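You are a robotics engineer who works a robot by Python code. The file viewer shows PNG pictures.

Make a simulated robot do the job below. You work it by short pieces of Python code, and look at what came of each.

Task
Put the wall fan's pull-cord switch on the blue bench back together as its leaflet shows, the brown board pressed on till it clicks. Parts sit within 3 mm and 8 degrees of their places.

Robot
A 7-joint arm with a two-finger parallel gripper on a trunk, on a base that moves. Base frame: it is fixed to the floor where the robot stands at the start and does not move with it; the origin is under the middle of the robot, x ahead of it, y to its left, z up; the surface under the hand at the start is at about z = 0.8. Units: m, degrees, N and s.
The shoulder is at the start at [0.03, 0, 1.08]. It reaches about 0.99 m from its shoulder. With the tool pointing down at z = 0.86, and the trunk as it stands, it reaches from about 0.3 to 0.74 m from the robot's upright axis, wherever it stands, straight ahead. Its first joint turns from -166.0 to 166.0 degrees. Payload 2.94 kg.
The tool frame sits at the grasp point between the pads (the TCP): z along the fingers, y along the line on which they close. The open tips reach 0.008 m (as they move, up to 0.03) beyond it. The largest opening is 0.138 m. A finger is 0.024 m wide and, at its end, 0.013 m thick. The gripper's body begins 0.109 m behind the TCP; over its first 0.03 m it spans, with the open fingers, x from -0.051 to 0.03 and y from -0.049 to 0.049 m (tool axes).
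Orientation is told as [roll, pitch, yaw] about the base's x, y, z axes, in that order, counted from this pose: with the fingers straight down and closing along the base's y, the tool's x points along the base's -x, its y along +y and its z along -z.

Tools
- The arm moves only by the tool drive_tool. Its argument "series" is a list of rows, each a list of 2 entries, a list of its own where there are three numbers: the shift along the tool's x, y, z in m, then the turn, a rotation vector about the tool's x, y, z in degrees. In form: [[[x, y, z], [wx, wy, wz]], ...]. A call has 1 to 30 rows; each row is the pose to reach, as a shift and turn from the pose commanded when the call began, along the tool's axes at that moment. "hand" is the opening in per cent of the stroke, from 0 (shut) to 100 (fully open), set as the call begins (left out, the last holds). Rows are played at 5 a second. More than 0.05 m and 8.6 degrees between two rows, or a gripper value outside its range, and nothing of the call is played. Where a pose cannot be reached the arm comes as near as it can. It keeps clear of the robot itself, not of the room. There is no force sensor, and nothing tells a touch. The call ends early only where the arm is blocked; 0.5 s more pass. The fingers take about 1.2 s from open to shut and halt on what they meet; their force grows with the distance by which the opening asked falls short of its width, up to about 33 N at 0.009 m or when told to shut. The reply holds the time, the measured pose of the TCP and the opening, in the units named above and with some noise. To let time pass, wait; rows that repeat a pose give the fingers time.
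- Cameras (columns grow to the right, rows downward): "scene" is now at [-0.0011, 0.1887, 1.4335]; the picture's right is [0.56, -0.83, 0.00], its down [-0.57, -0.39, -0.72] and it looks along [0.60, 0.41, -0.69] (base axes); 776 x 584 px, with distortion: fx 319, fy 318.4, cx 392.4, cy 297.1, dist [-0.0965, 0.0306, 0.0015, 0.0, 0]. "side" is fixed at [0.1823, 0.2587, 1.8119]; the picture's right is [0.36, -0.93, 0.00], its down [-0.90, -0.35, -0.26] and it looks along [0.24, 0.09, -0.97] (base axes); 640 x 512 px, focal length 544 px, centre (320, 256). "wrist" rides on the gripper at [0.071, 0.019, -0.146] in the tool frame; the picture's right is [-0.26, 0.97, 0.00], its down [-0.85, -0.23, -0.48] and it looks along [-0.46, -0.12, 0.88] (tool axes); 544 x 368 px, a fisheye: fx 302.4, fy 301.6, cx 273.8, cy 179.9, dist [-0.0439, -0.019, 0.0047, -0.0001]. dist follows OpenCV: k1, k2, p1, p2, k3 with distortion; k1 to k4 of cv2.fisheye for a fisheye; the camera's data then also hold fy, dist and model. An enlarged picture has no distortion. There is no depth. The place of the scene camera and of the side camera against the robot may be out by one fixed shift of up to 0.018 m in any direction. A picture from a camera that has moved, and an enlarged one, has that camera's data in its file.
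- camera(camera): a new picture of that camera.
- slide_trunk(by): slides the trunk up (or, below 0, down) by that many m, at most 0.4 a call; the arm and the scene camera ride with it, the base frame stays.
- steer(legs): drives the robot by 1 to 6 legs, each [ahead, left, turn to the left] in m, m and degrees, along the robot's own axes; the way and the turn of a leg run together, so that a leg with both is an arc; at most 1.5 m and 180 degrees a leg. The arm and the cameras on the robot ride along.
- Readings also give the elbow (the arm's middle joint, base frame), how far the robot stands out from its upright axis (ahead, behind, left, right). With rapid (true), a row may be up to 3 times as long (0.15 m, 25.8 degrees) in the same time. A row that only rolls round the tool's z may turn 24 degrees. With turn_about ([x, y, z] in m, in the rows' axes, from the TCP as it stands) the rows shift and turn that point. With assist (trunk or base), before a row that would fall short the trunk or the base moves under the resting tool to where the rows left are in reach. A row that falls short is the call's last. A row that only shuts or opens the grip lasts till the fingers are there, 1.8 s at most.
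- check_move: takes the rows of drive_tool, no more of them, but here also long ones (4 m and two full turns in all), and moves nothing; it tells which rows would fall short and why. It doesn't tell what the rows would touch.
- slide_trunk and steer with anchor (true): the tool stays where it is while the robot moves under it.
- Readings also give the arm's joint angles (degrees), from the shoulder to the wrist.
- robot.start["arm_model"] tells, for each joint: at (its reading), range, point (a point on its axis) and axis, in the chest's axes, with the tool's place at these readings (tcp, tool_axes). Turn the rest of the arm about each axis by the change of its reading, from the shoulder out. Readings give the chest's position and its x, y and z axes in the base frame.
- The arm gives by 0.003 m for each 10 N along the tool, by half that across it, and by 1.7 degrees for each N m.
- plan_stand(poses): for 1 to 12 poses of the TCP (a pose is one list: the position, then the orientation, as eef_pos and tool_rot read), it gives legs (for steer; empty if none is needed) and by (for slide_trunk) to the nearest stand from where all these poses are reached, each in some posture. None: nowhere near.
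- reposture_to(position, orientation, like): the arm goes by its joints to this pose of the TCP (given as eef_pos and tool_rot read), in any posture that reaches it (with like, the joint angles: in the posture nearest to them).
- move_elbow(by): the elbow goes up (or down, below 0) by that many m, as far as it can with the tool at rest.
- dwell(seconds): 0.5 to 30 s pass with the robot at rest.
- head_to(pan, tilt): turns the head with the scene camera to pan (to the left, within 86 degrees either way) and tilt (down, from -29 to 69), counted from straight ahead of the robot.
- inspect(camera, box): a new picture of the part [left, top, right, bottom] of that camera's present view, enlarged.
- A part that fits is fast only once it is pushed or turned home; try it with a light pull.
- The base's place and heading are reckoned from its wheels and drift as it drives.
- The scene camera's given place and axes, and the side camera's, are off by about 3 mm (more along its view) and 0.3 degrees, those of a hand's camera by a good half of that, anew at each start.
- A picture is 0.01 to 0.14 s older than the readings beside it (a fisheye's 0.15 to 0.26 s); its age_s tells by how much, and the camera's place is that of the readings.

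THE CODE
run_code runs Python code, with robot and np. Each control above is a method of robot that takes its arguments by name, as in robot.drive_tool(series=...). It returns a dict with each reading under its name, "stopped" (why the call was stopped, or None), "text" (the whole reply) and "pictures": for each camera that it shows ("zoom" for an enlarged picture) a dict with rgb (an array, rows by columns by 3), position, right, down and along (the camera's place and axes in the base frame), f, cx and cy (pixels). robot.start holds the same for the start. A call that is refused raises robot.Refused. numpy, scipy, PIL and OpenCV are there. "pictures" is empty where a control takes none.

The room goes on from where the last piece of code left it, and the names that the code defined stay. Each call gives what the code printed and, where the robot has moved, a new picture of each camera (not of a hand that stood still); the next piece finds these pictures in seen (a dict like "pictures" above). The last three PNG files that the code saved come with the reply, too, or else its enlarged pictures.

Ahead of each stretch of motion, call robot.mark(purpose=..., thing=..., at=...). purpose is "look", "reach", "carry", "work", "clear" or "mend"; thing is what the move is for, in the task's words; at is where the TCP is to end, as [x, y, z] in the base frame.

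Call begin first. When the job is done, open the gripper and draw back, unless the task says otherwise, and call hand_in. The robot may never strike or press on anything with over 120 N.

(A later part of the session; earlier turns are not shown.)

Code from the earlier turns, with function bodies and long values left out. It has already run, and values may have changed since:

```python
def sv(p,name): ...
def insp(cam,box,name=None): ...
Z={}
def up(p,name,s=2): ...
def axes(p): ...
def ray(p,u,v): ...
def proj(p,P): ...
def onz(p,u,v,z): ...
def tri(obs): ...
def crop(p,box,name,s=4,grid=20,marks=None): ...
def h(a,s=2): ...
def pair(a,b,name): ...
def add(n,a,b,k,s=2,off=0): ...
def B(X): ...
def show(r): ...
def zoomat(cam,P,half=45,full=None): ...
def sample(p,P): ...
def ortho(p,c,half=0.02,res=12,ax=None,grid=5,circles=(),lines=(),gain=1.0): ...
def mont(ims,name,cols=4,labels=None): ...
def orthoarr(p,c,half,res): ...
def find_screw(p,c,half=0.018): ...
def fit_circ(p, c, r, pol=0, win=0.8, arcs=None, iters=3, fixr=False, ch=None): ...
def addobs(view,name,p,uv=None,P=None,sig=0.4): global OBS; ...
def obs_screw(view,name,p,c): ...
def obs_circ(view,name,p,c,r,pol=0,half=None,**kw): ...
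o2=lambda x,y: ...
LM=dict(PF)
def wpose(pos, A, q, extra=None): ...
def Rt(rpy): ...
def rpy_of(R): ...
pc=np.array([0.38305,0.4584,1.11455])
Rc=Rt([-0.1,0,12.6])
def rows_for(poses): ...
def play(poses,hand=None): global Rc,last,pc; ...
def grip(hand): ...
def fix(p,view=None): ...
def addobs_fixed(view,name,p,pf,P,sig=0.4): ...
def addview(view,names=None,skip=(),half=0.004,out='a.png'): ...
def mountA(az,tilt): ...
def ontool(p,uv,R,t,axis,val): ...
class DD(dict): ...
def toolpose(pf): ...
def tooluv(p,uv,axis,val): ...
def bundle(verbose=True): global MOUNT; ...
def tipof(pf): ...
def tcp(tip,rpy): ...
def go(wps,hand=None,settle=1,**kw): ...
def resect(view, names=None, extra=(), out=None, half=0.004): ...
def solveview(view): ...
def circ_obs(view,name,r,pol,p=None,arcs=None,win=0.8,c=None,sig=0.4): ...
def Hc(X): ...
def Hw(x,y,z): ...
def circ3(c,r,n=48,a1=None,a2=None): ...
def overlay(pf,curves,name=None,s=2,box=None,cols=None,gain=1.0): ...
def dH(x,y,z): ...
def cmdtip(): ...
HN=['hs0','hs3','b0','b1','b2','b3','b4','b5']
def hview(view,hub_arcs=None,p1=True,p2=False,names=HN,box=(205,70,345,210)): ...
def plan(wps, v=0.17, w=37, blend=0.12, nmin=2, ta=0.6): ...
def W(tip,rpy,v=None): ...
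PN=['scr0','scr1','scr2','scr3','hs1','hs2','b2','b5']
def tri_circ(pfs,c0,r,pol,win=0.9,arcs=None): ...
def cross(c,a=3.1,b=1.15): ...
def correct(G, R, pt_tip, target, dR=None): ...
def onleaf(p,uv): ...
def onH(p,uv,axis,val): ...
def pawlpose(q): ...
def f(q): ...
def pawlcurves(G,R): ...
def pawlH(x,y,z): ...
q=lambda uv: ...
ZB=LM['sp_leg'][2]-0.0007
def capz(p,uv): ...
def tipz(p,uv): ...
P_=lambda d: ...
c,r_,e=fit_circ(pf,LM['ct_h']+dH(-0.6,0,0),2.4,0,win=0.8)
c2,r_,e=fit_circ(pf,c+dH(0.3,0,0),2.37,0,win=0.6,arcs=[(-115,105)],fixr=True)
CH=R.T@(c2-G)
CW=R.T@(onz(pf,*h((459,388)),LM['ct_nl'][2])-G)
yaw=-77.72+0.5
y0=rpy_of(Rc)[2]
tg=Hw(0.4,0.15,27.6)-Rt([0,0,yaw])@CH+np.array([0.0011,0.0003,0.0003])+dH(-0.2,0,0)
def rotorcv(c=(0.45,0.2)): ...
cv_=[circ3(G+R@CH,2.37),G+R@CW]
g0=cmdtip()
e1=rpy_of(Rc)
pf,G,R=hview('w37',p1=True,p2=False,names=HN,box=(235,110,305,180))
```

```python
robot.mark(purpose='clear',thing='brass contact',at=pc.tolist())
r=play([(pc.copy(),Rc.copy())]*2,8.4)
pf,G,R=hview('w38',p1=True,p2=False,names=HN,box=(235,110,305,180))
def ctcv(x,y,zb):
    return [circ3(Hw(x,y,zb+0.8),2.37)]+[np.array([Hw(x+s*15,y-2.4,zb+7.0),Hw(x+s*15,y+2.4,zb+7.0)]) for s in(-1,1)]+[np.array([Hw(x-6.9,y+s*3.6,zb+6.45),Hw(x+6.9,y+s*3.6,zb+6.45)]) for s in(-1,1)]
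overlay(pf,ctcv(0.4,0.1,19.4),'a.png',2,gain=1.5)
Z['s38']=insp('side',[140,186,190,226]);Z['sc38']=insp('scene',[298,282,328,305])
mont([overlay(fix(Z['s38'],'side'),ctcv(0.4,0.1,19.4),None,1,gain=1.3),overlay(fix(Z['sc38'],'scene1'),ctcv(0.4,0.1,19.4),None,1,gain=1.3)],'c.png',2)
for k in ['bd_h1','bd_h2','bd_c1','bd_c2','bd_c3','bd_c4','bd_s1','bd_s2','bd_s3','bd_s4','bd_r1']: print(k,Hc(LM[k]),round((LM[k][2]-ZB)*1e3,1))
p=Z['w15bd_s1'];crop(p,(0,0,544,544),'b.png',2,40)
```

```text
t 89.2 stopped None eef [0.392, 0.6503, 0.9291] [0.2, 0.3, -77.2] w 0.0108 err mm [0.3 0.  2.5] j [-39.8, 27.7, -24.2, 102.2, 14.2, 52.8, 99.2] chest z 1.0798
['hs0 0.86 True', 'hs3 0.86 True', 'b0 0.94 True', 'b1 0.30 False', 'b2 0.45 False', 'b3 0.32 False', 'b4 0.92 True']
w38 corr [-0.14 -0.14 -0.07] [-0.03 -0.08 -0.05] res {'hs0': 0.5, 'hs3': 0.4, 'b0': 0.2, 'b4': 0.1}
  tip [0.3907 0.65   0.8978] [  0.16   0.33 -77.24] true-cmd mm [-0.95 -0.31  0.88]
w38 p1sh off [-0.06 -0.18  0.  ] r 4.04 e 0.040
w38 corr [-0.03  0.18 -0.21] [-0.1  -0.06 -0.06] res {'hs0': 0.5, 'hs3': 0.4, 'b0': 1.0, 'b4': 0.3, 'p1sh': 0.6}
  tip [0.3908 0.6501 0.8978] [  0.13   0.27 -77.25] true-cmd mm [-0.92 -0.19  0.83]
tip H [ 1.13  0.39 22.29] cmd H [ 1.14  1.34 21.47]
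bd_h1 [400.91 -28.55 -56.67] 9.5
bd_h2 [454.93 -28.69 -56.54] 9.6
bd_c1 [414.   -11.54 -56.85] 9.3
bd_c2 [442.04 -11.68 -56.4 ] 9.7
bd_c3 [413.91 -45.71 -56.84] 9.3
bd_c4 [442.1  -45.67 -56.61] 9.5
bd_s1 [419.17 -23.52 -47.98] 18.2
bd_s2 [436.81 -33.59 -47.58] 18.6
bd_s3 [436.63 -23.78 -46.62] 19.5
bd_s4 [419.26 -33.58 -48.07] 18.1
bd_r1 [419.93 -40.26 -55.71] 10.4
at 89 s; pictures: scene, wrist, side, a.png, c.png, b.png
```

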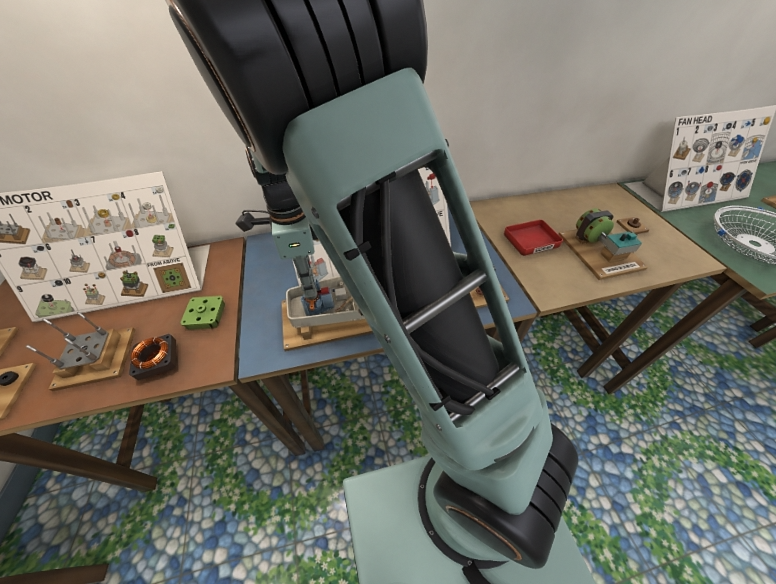

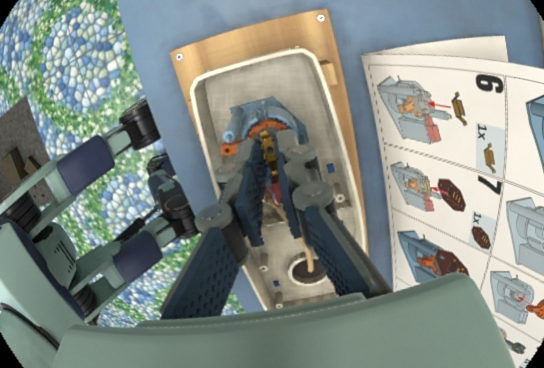

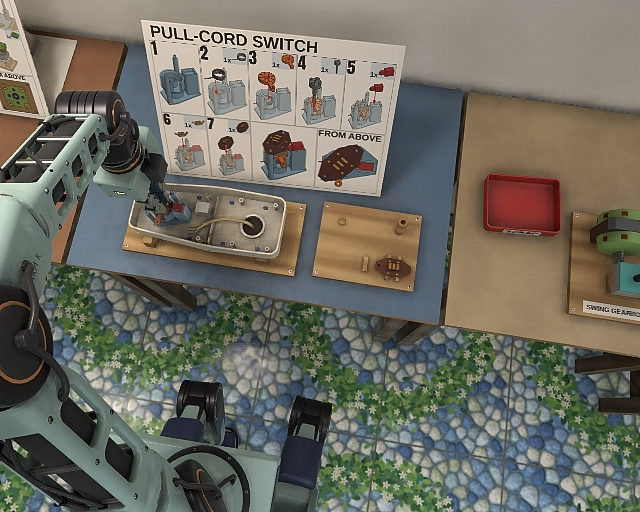

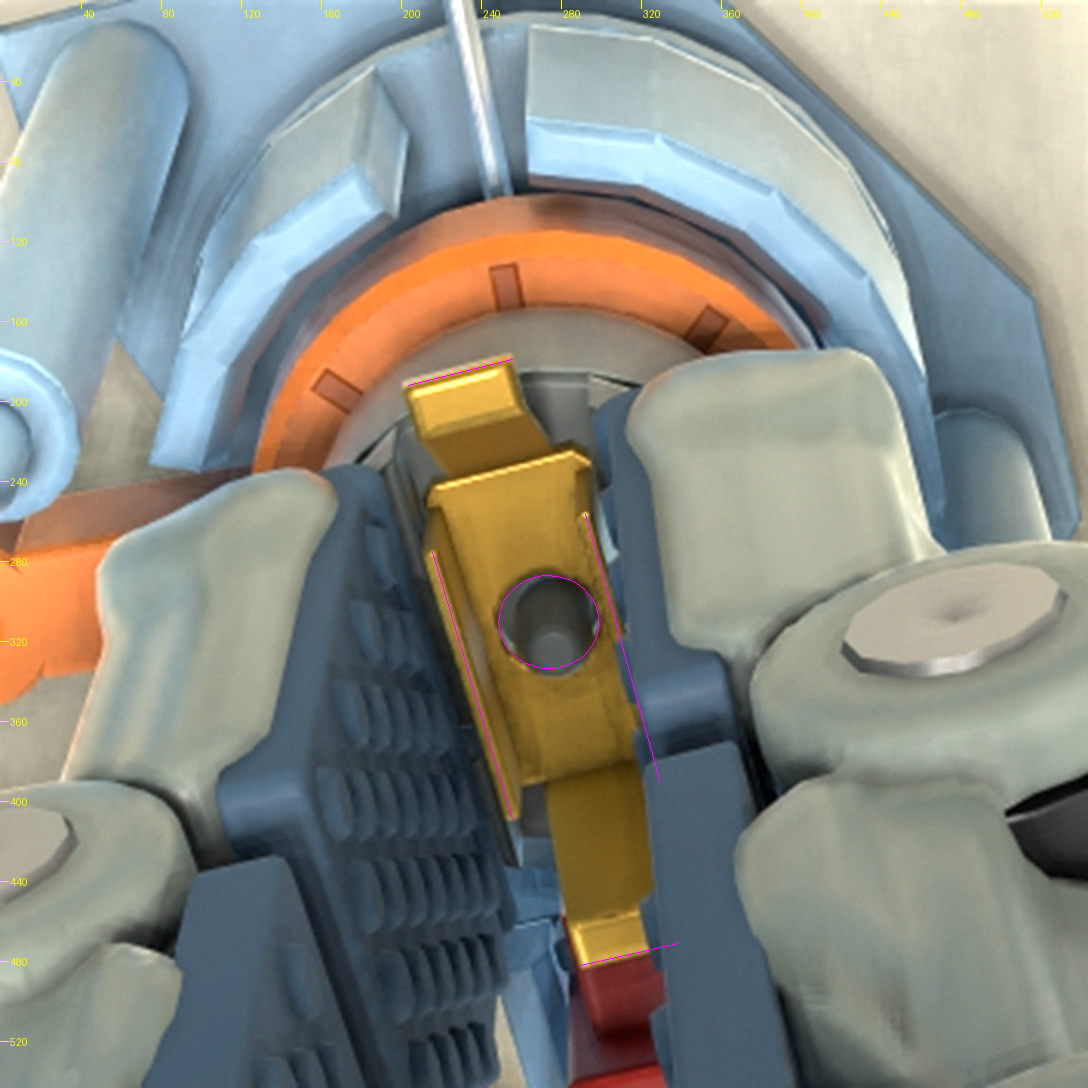

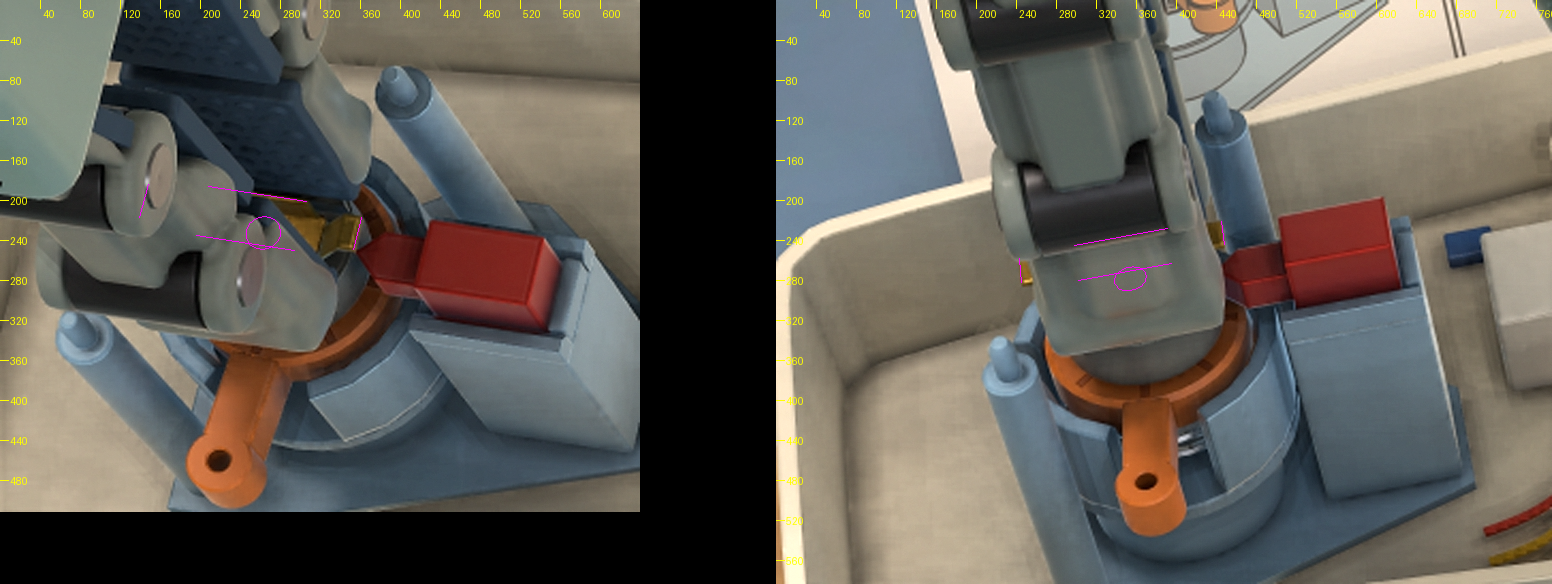

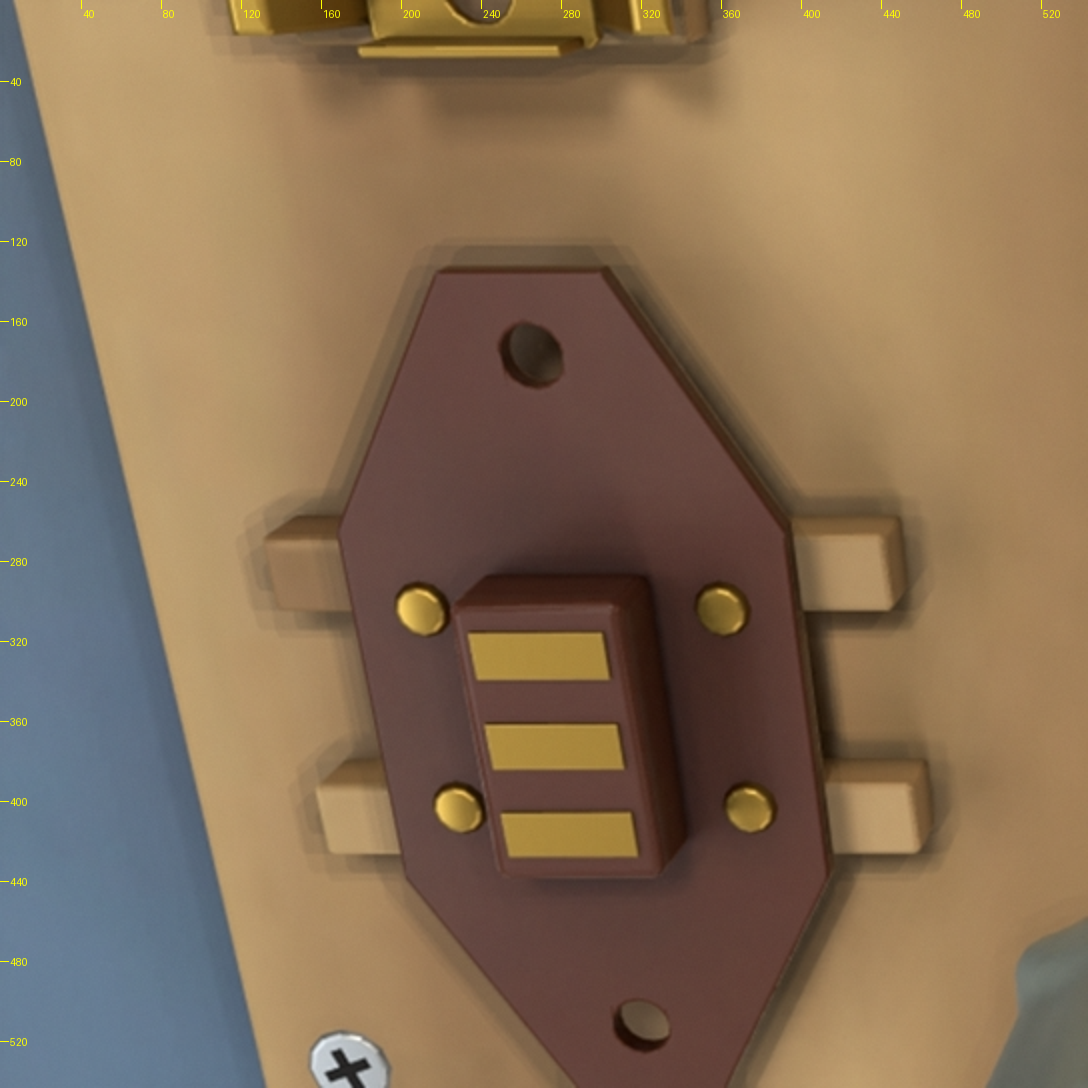

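```python
g0=cmdtip();e0=rpy_of(Rc)
robot.mark(purpose='clear',thing='brass contact',at=tcp(g0+[0,0,0.028],e0)[0].tolist())
go([W(g0+[0,0,0.028],e0,0.07)],settle=0)
Z['w39_f']=insp('wrist',[215,80,325,190])
BC=(LM['bd_h1']+LM['bd_h2'])/2;d=LM['bd_h2']-LM['bd_h1'];yawB=np.degrees(np.arctan2(d[1],d[0]));print(yawB)
tg=np.array([BC[0],BC[1],ZB+0.0120])+np.array([0.0011,0.0004,0.0002])
g0=cmdtip()
robot.mark(purpose='reach',thing='brown board',at=tcp(tg,yawB)[0].tolist())
go([W(g0+dH(12,0,16),e0,0.1),W(g0+dH(50,-3,22),e0),W(tg+dH(-30,0,95),yawB),W(tg+[0,0,0.055],yawB),W(tg+[0,0,0.022],yawB,0.1),W(tg,yawB,0.04)],settle=2,hand=16)
addview('w40',PN,out=None);solveview('w40')
ims=[circ_obs('w40','bd_h1',2.3,0,win=0.8)];G,R=solveview('w40')
Z['w40_f']=insp('wrist',[200,85,340,225]);pf=fix(Z['w40_f'],'w40')
print('board centre in tip frame',R.T@(BC-G)*1e3,'tip above board',(G[2]-ZB)*1e3,rpy_of(R))
overlay(pf,[circ3(LM['bd_h1'],2.3),circ3(LM['bd_h2'],2.3)]+[LM['bd_s%d'%i] for i in range(1,5)],'a.png',2,cols=[(0,255,0)]*9,gain=1.3)
Z['s40']=insp('side',[140,186,190,226]);Z['sc40']=insp('scene',[298,282,328,305])
mont([overlay(fix(Z['s40'],'side'),ctcv(0.4,0.1,19.4),None,1,gain=1.1),overlay(fix(Z['sc40'],'scene1'),ctcv(0.4,0.1,19.4),None,1,gain=1.1)],'c.png',2)
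```

```text
t 90.5 stopped None eef [0.3911, 0.6503, 0.9538] [0.1, 0.3, -77.2] w 0.0112 err mm [-0.6  0.  -0.8] j [-40.5, 25.5, -24.8, 100.8, 12.9, 56.4, 100.4] chest z 1.0798
-77.86827860031075
t 95.3 stopped None eef [0.454, 0.2266, 0.8504] [0.0, 0.0, -77.8] w 0.022 err mm [-0.3 -0.7 -0.8] j [9.5, 37.4, -28.0, 103.5, 23.8, 45.1, 40.6] chest z 1.0798
['scr1 0.16 False', 'scr3 0.32 False']
Traceback (most recent call last):
  File "code73", line 11, in <module>
    addview('w40',PN,out=None);solveview('w40')
                               ~~~~~~~~~^^^^^^^
  File "code27", line 24, in solveview
    s=least_squares(f,np.zeros(6),x_scale=0.001,loss='soft_l1',f_scale=2);VC[view]=s.x
  File "code27", line 20, in f
    pos,A=wpose(*VIEW[view],MOUNT,e);r_=[]
                 ~~~~^^^^^^
KeyError: 'w40'
at 95 s; pictures: scene, wrist, side, 620_zoom.png, 623_zoom.png, 624_zoom.png
```

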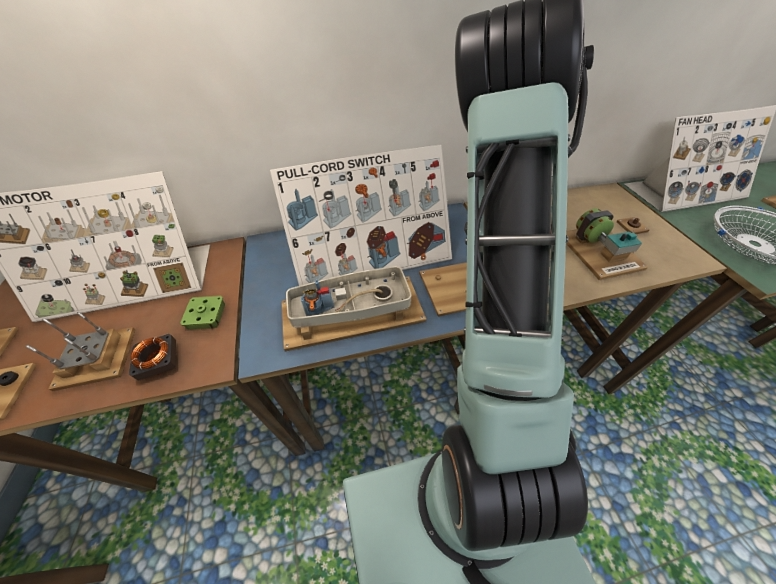

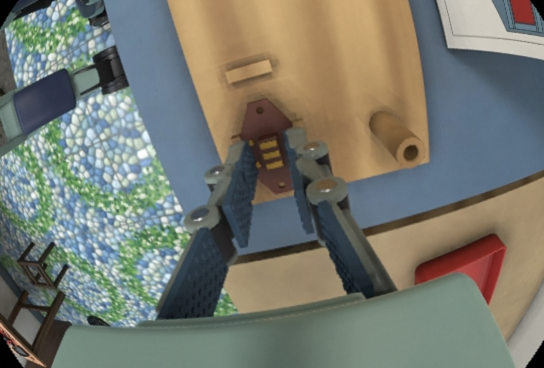

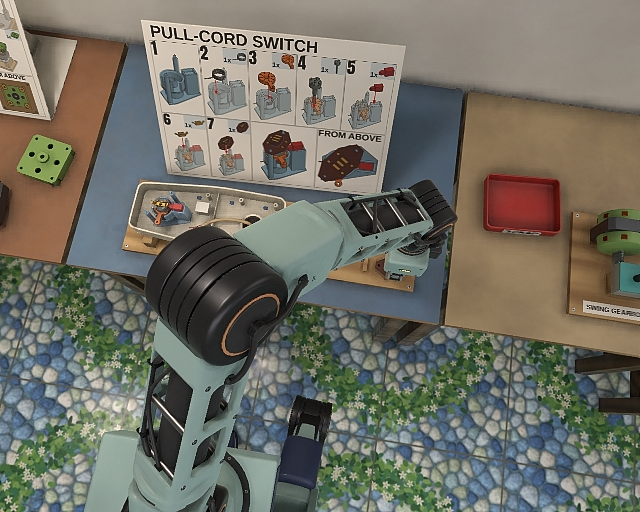

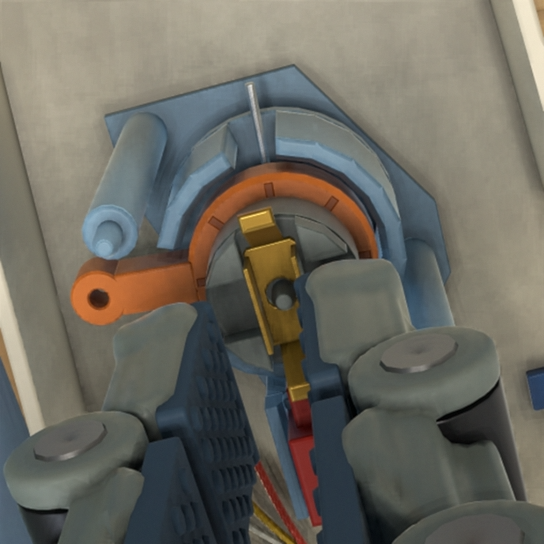

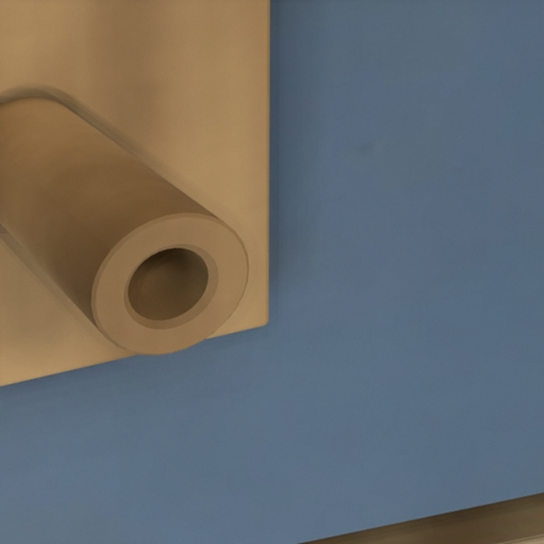

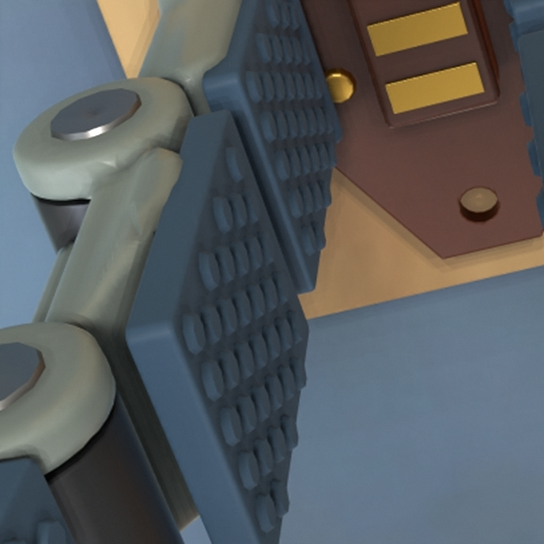

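```python
ims=[circ_obs('w40','bd_h1',2.3,0,win=1.3),circ_obs('w40','bd_h2',2.3,0,win=1.3)];mont(ims,'b.png');G,R=solveview('w40')
Z['w40_f']=insp('wrist',[200,85,340,225]);pf=fix(Z['w40_f'],'w40')
print('board centre in tip frame',R.T@(BC-G)*1e3,'tip above board',(G[2]-ZB)*1e3,rpy_of(R))
overlay(pf,[circ3(LM['bd_h1'],2.3),circ3(LM['bd_h2'],2.3)]+[LM['bd_s%d'%i] for i in range(1,5)],'a.png',2,cols=[(0,255,0)]*9,gain=1.3)
Z['s40']=insp('side',[140,186,190,226]);Z['sc40']=insp('scene',[298,282,328,305])
mont([overlay(fix(Z['s40'],'side'),ctcv(0.4,0.1,19.4),None,1,gain=1.1),overlay(fix(Z['sc40'],'scene1'),ctcv(0.4,0.1,19.4),None,1,gain=1.1)],'c.png',2)
```

```text
w40 bd_h1 off [0.26 0.52 0.  ] r 2.35 e 0.022
w40 bd_h2 off [0.31 0.6  0.  ] r 2.29 e 0.030
w40 corr [-0.2  -0.39  0.18] [-0.03  0.01 -0.04] res {'bd_h1': 0.2, 'bd_h2': 0.2}
  tip [0.4527 0.2262 0.8211] [ -0.08   0.07 -77.79] true-cmd mm [-1.56 -1.08 -0.46]
board centre in tip frame [0.5648 0.6004 2.205 ] tip above board 11.736019050185176 [ -0.0776   0.0657 -77.788 ]
at 95 s; pictures: b.png, a.png, c.png
```

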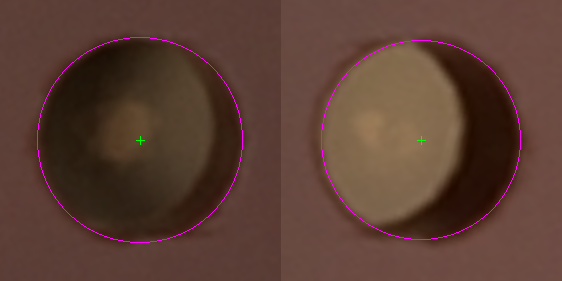

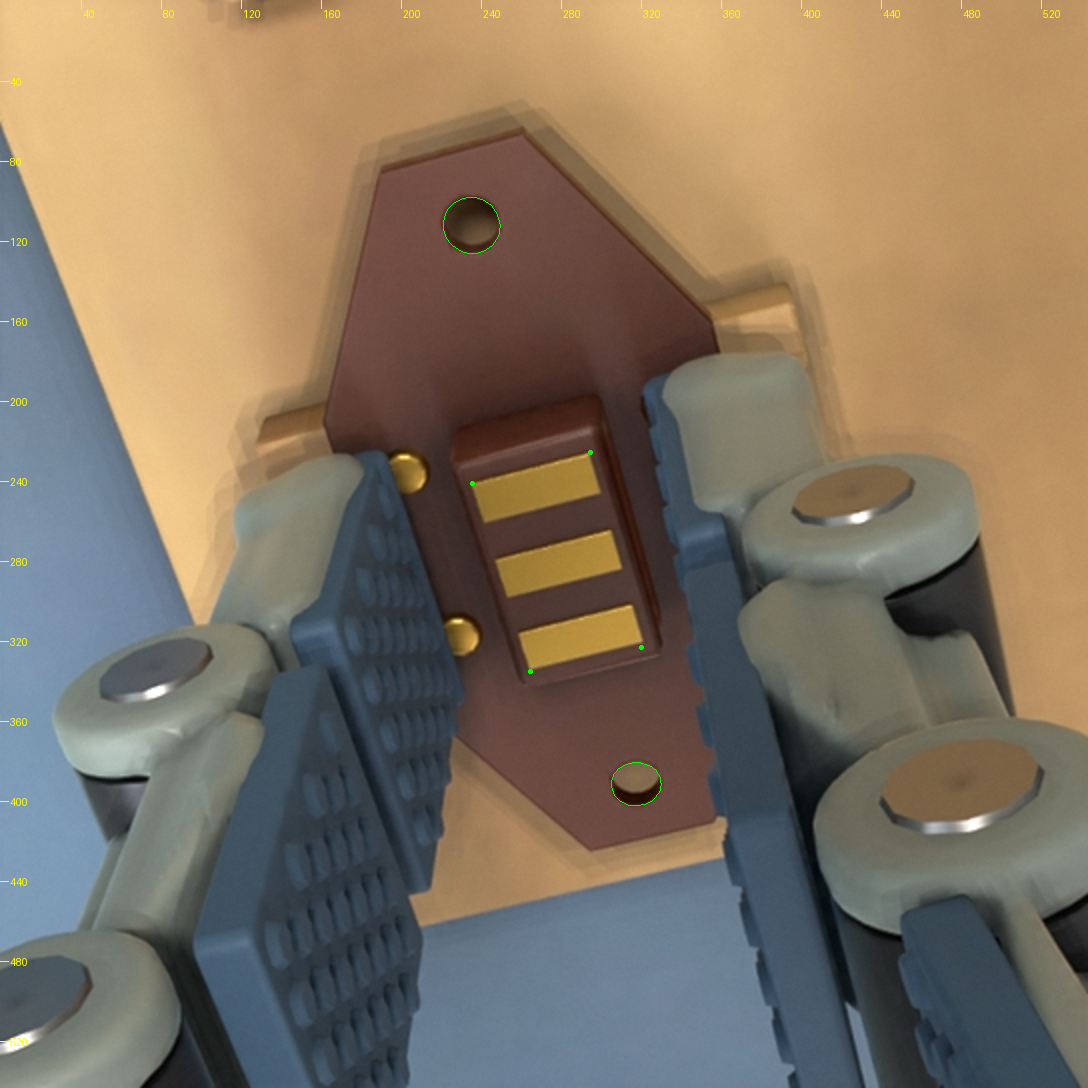

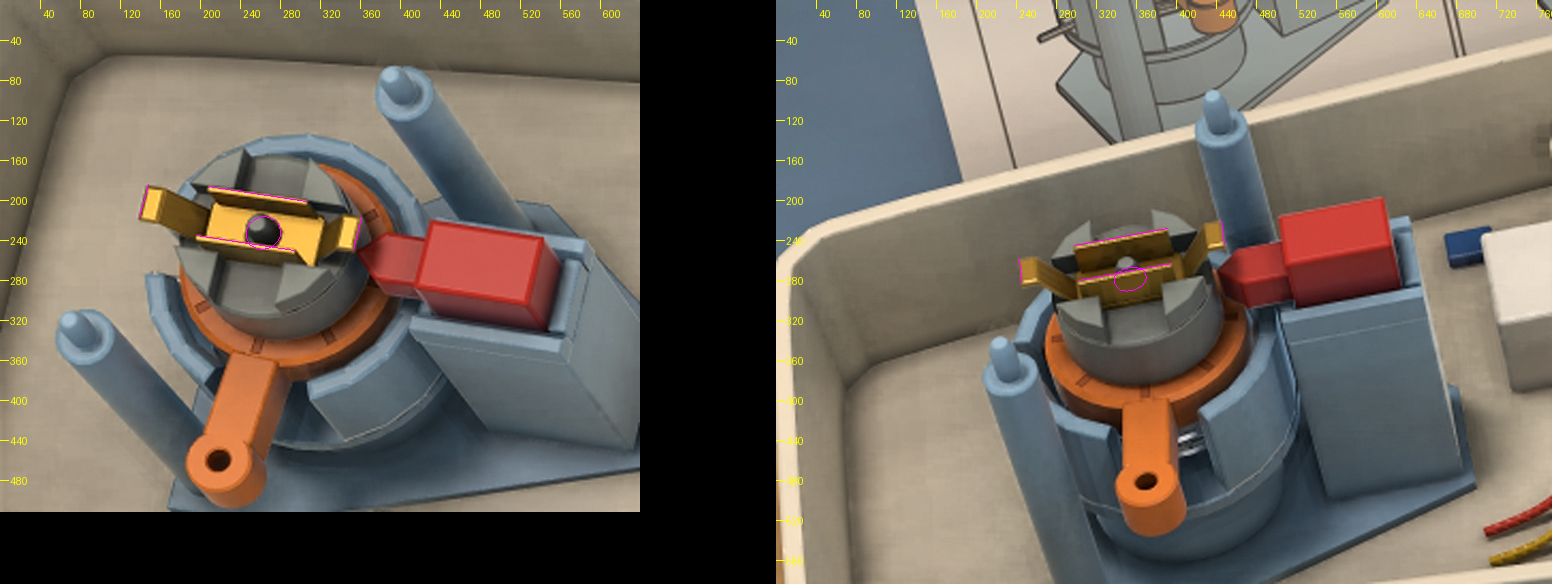

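```python
L=[fix(Z['s40'],'side'),fix(Z['sc40'],'scene1')]
E,e2=tri_circ(L,Hw(-2.1,-29.8,8.4),1.6,1);print('eye',Hc(E),e2,np.degrees(np.arctan2(Hc(E)[1]-0.2,Hc(E)[0]-0.33)))
r=grip(2.5)
Z['w41_f']=insp('wrist',[200,85,340,225])
for k in ['bd_h1','bd_h2']: Z['w41'+k]=zoomat('wrist',LM[k],45)
def boardfit(view,ps,guess):
    # hole centres of the held board, in the tip frame
    out=[]
    for p,x in zip(ps,guess):
        pf=fix(p,view);G,R=tipof(pf);P,r_,e=fit_circ(pf,G+R@x,2.32,0,win=1.2);out.append(R.T@(P-G));print('hole',out[-1]*1e3,round(r_,2),round(e,3))
    return out
gs=[R.T@(LM[k]-G)+[0,-0.0008,0] for k in ['bd_h1','bd_h2']]
BH=boardfit(None,[Z['w41bd_h1'],Z['w41bd_h2']],gs);print(np.linalg.norm(BH[0]-BH[1]))
pf=fix(Z['w41_f']);G,R=tipof(pf)
overlay(pf,[circ3(G+R@x,2.3) for x in BH],'a.png',2,cols=[(0,255,0)]*9,gain=1.3)
```

```text
eye [ -2.17 -29.8    8.39] [0.01, 0.01] -94.76364169072617
t 96.1 stopped None eef [0.454, 0.2266, 0.8504] [-0.1, 0.0, -77.8] w 0.013 err mm [-0.3 -0.7 -0.8] j [9.5, 37.4, -28.0, 103.5, 23.8, 45.1, 40.6] chest z 1.0798
hole [27.504  -0.179   2.2997] 2.35 0.026
hole [-26.4598  -0.3259   2.1103] 2.24 0.055
0.053964323332033
at 96 s; pictures: scene, wrist, side, a.png
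```

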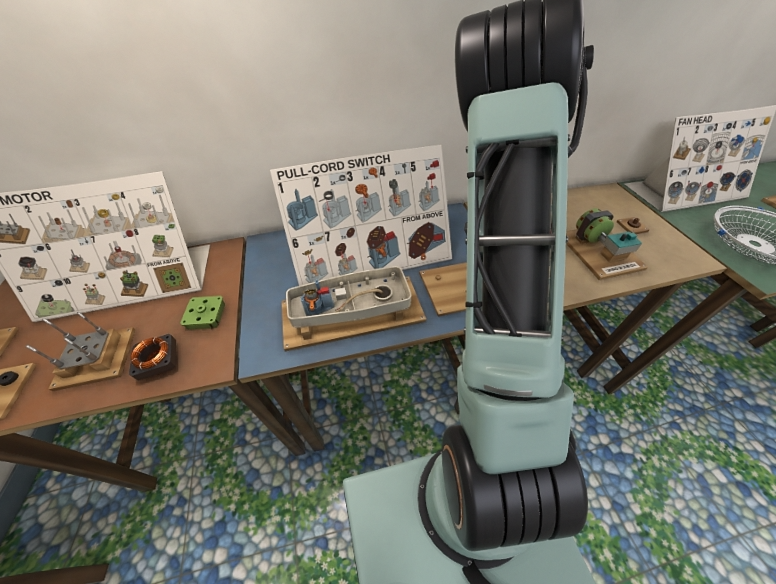

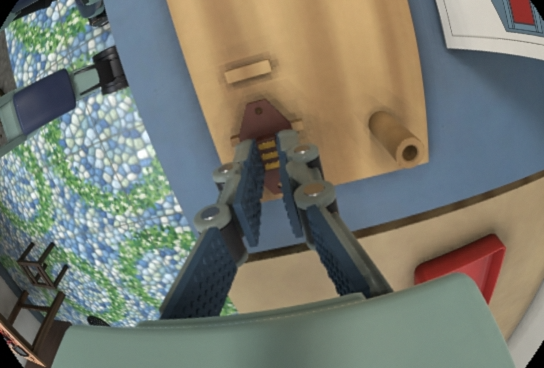

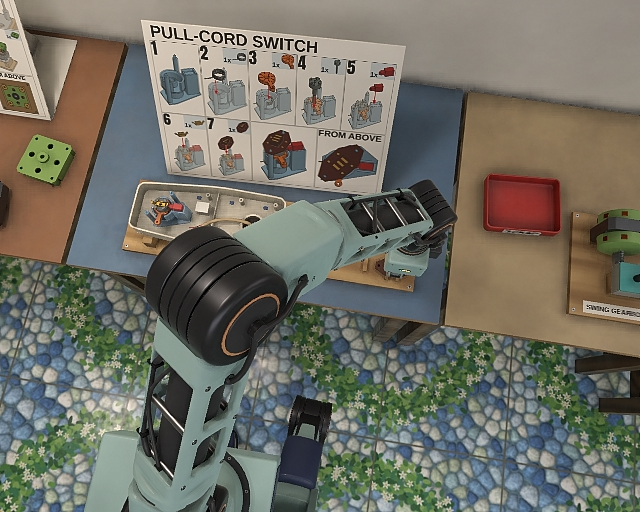

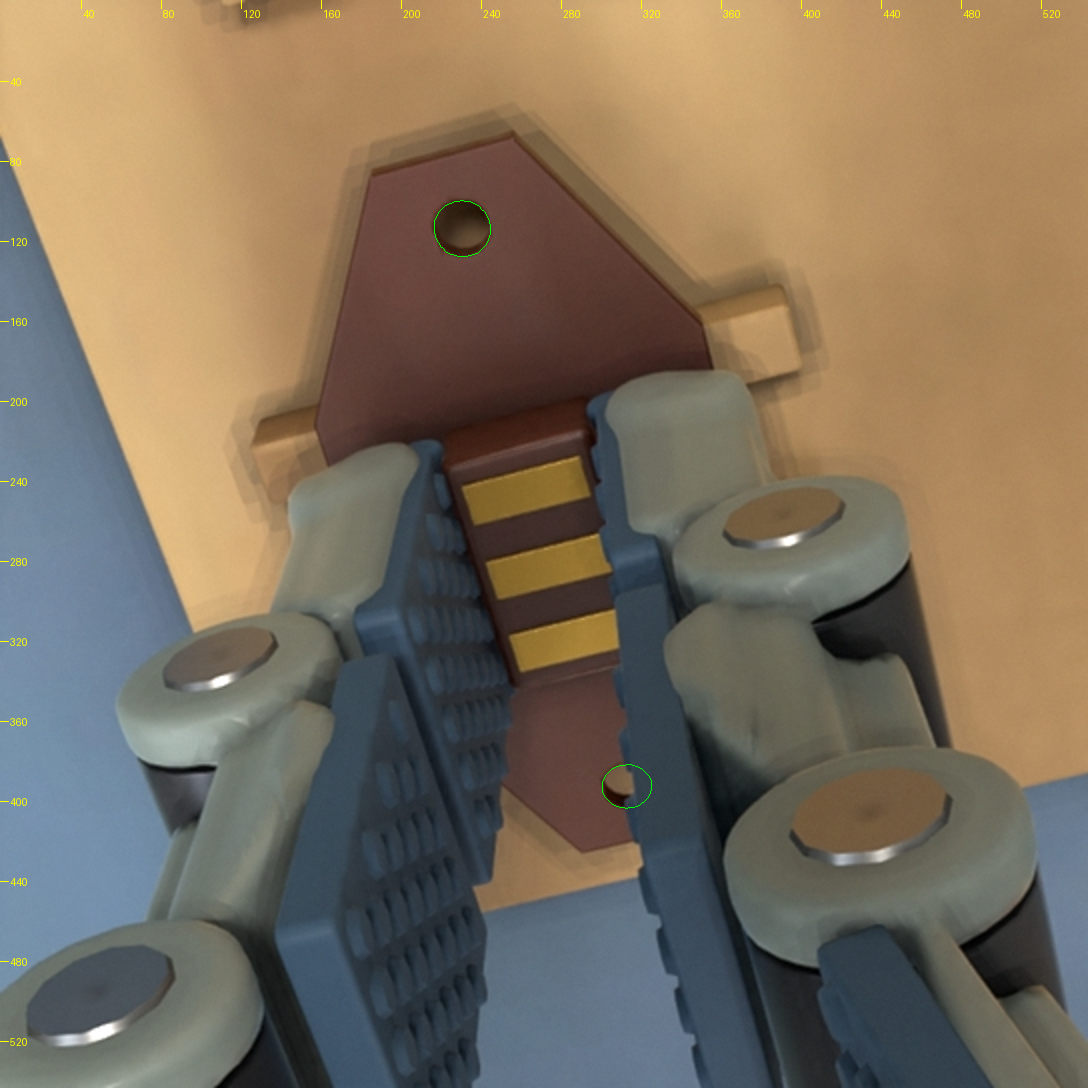

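```python
BH[1][1]=-0.00027
BM=(BH[0]+BH[1])/2
d=LM['p2sh']-LM['p1sh'];aPost=np.degrees(np.arctan2(d[1],d[0]));db=BH[0]-BH[1]
yaw=aPost+np.degrees(np.arctan2(db[1],db[0]));print(aPost,yaw,np.linalg.norm(d))
PC=(LM['p2sh']+LM['p1sh'])/2;print(Hc(PC),Hc(LM['p1sh']),Hc(LM['p2sh']))
g0=cmdtip();y0=rpy_of(Rc)[2]
tg=PC+[0,0,0.0135]-Rt([0,0,yaw])@BM+np.array([0.0011,0.0003,0.0003]);print(Hc(tg))
robot.mark(purpose='carry',thing='brown board',at=tcp(tg-[0,0,0.0115],yaw)[0].tolist())
go([W(g0+[0,0,0.04],y0,0.1),W(g0+dH(-30,0,112),y0+5),W(tg+dH(40,0,30),yaw-5),W(tg+dH(2,0,20),yaw,0.12),W(tg+dH(0,0,10),yaw,0.06),W(tg,yaw,0.04)],settle=2)
pf,G,R=hview('w42',p1=False,p2=False,names=HN+['hs1'],box=(200,85,340,225))
print('holes',Hc(G+R@BH[0]),Hc(G+R@BH[1]),rpy_of(R))
def bcv(G,R): return [circ3(G+R@x,2.3) for x in BH]+[circ3(LM[k]+[0,0,0.008],1.1) for k in['p1sh','p2sh']]
cl=[(0,255,0)]*2+[(255,0,255)]*2
overlay(pf,bcv(G,R),'a.png',2,gain=1.4,cols=cl)
Z['s42']=insp('side',[135,180,190,224]);Z['sc42']=insp('scene',[293,277,331,306])
mont([overlay(fix(Z['s42'],'side'),bcv(G,R),None,1,gain=1.3,cols=cl),overlay(fix(Z['sc42'],'scene1'),bcv(G,R),None,1,gain=1.3,cols=cl)],'c.png',2)
```

```text
-27.773004477403695 -27.676431598397603 0.05413663086511863
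[-0.03  0.05 27.57] [-17.45 -20.67  27.55] [17.39 20.77 27.58]
[ 0.07  1.73 43.57]
t 101.0 stopped None eef [0.3906, 0.6504, 0.9493] [0.2, 0.3, -27.6] w 0.013 err mm [-1.2 -1.   0.6] j [-31.8, 24.8, -13.6, 100.6, 7.3, 55.4, 55.4] chest z 1.0791
['hs0 0.87 True', 'hs3 0.85 True', 'b0 0.73 False', 'b1 0.34 False', 'b2 0.55 False', 'b3 0.87 False', 'b4 0.93 True', 'b5 0.92 True', 'hs1 0.73 True']
w42 corr [ 0.03  0.8  -0.88] [0.06 0.04 0.06] res {'hs0': 0.3, 'hs3': 0.4, 'b4': 0.3, 'b5': 0.2, 'hs1': 0.3}
  tip [0.3901 0.652  0.9192] [  0.18   0.27 -27.57] true-cmd mm [-1.75  0.61  0.12]
tip H [-0.9   0.16 43.69] cmd H [ 0.07  1.73 43.57]
holes [-18.4  -21.08  41.52] [16.25 20.29 41.46] [  0.1755   0.2732 -27.5726]
at 101 s; pictures: scene, wrist, side, a.png, c.png
```

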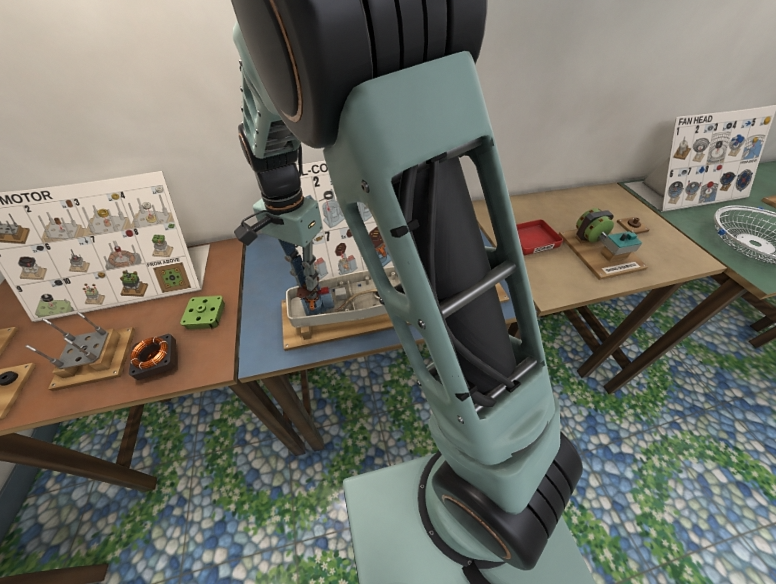

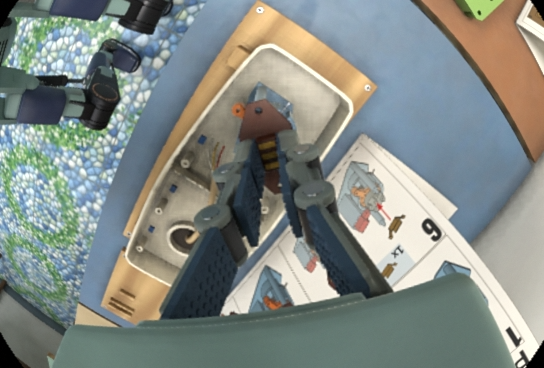

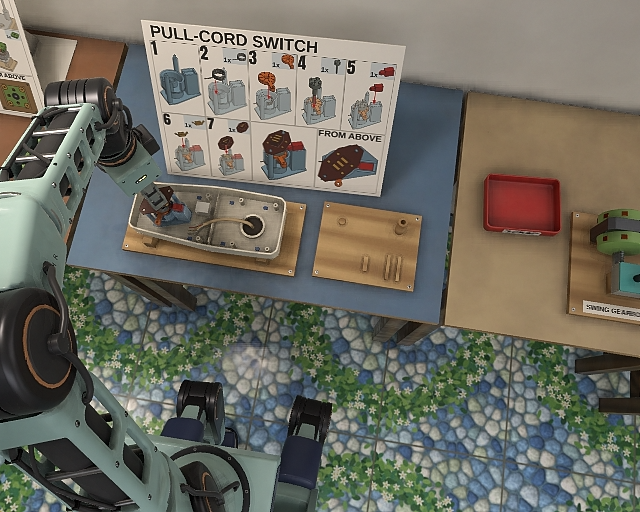

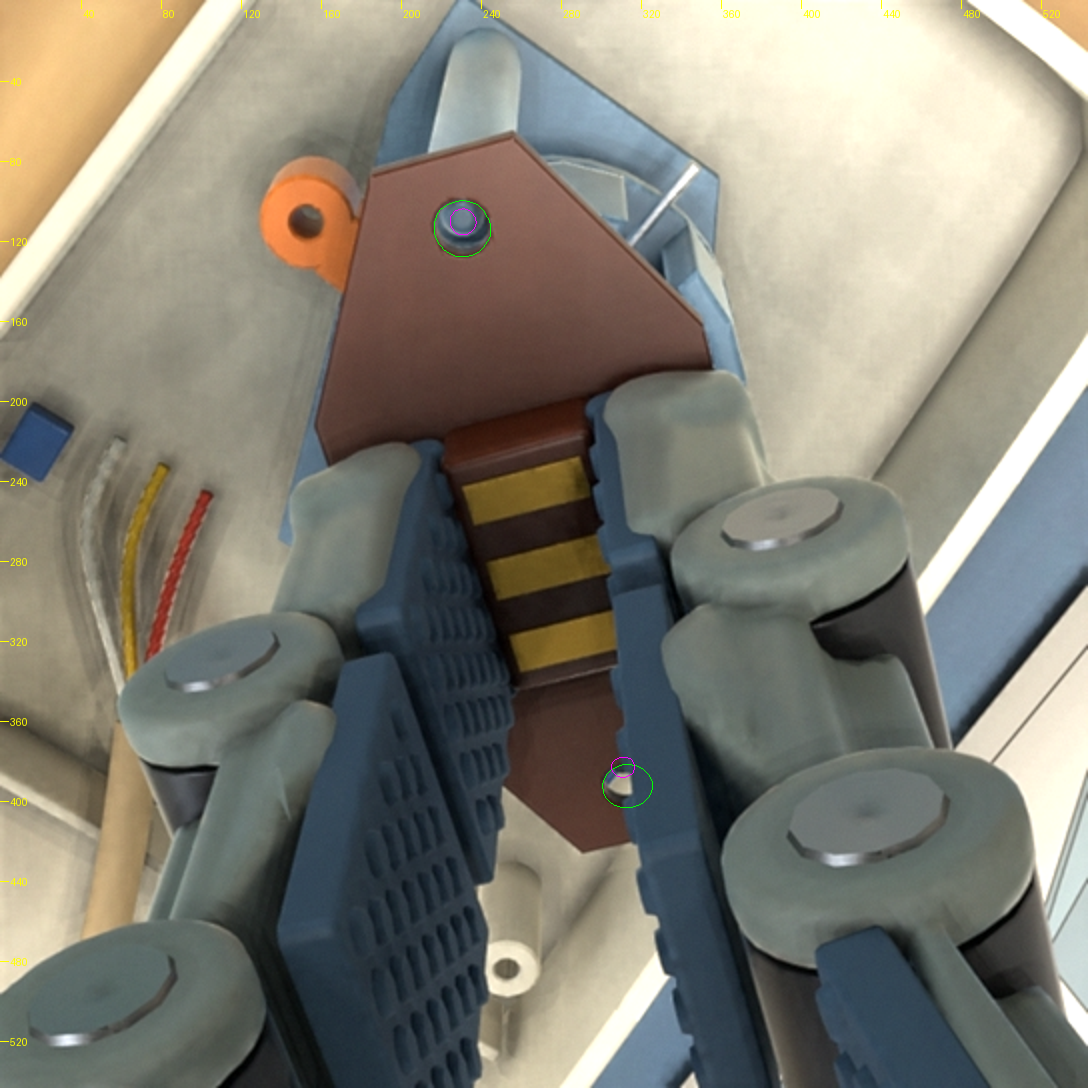

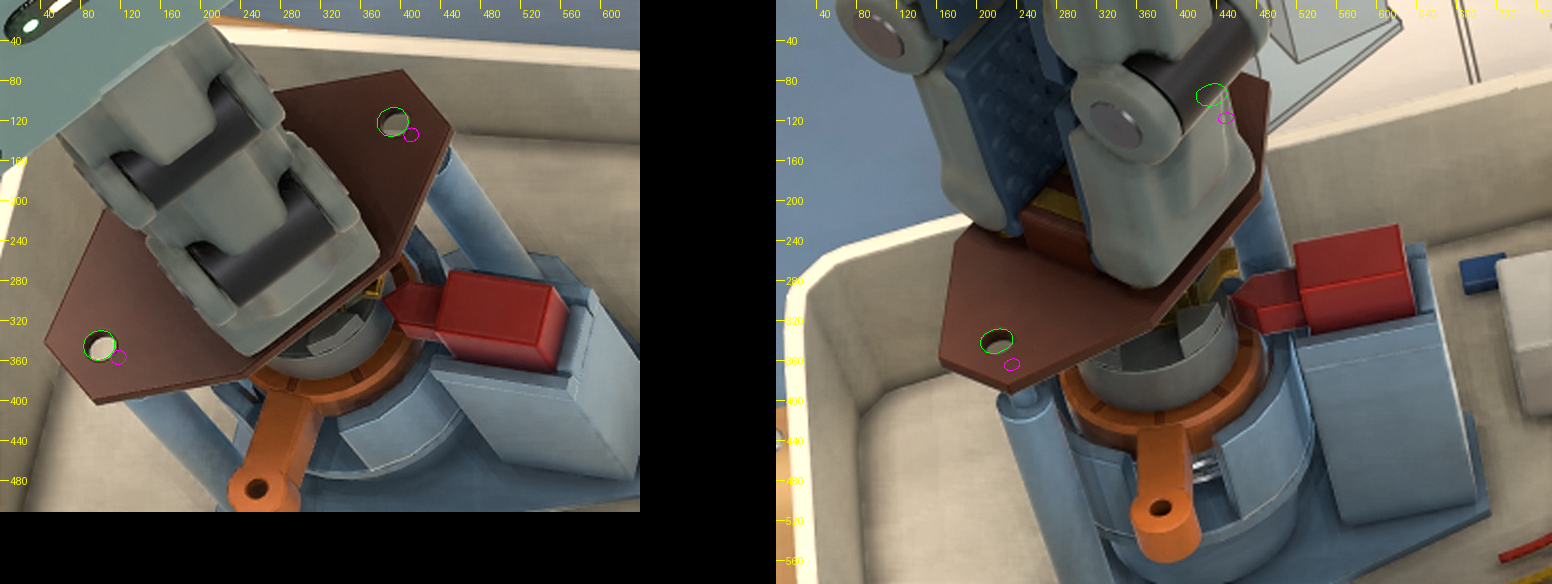

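```python
g0=cmdtip();e1=rpy_of(Rc)
go([W(g0+dH(0.65,0.35,-3.4),e1,0.007)],settle=2)
pf,G,R=hview('w43',p1=False,p2=False,names=HN+['hs1'],box=(200,85,340,225))
print('holes',Hc(G+R@BH[0]),Hc(G+R@BH[1]),rpy_of(R))
def bshow(pf,G,R,tag):
    p=zoomat('wrist',G+R@BH[0],20);q=fix(p,tag)
    Z['s'+tag]=insp('side',[135,180,190,224]);Z['sc'+tag]=insp('scene',[293,277,331,306])
    mont([overlay(q,bcv(G,R),None,1,gain=1.4,cols=cl),overlay(pf,bcv(G,R),None,1,gain=1.4,cols=cl)],'a.png',2)
    mont([overlay(fix(Z['s'+tag],'side'),bcv(G,R),None,1,gain=1.3,cols=cl),overlay(fix(Z['sc'+tag],'scene1'),bcv(G,R),None,1,gain=1.3,cols=cl)],'c.png',2)
bshow(pf,G,R,'w43')
```

```text
t 102.5 stopped None eef [0.3923, 0.6511, 0.9453] [0.1, 0.3, -27.6] w 0.013 err mm [-0.   0.2 -0. ] j [-31.6, 25.1, -13.6, 100.8, 7.4, 54.9, 55.2] chest z 1.0791
['hs3 0.85 True', 'b0 0.75 False', 'b1 0.54 False', 'b2 0.56 False', 'b3 0.88 False', 'b4 0.93 True', 'b5 0.93 True', 'hs1 0.68 False']
w43 corr [-0.35 -0.34 -0.2 ] [ 0.03  0.02 -0.09] res {'hs3': 0.1, 'b4': 0.2, 'b5': 0.3}
  tip [0.3912 0.6509 0.9154] [  0.1    0.31 -27.63] true-cmd mm [-1.18  0.04 -0.22]
tip H [ 0.43  0.94 39.95] cmd H [ 0.72  2.08 40.17]
holes [-17.08 -20.28  37.8 ] [17.61 21.06 37.69] [  0.1011   0.3137 -27.6258]
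at 103 s; pictures: scene, wrist, side, a.png, c.png
```

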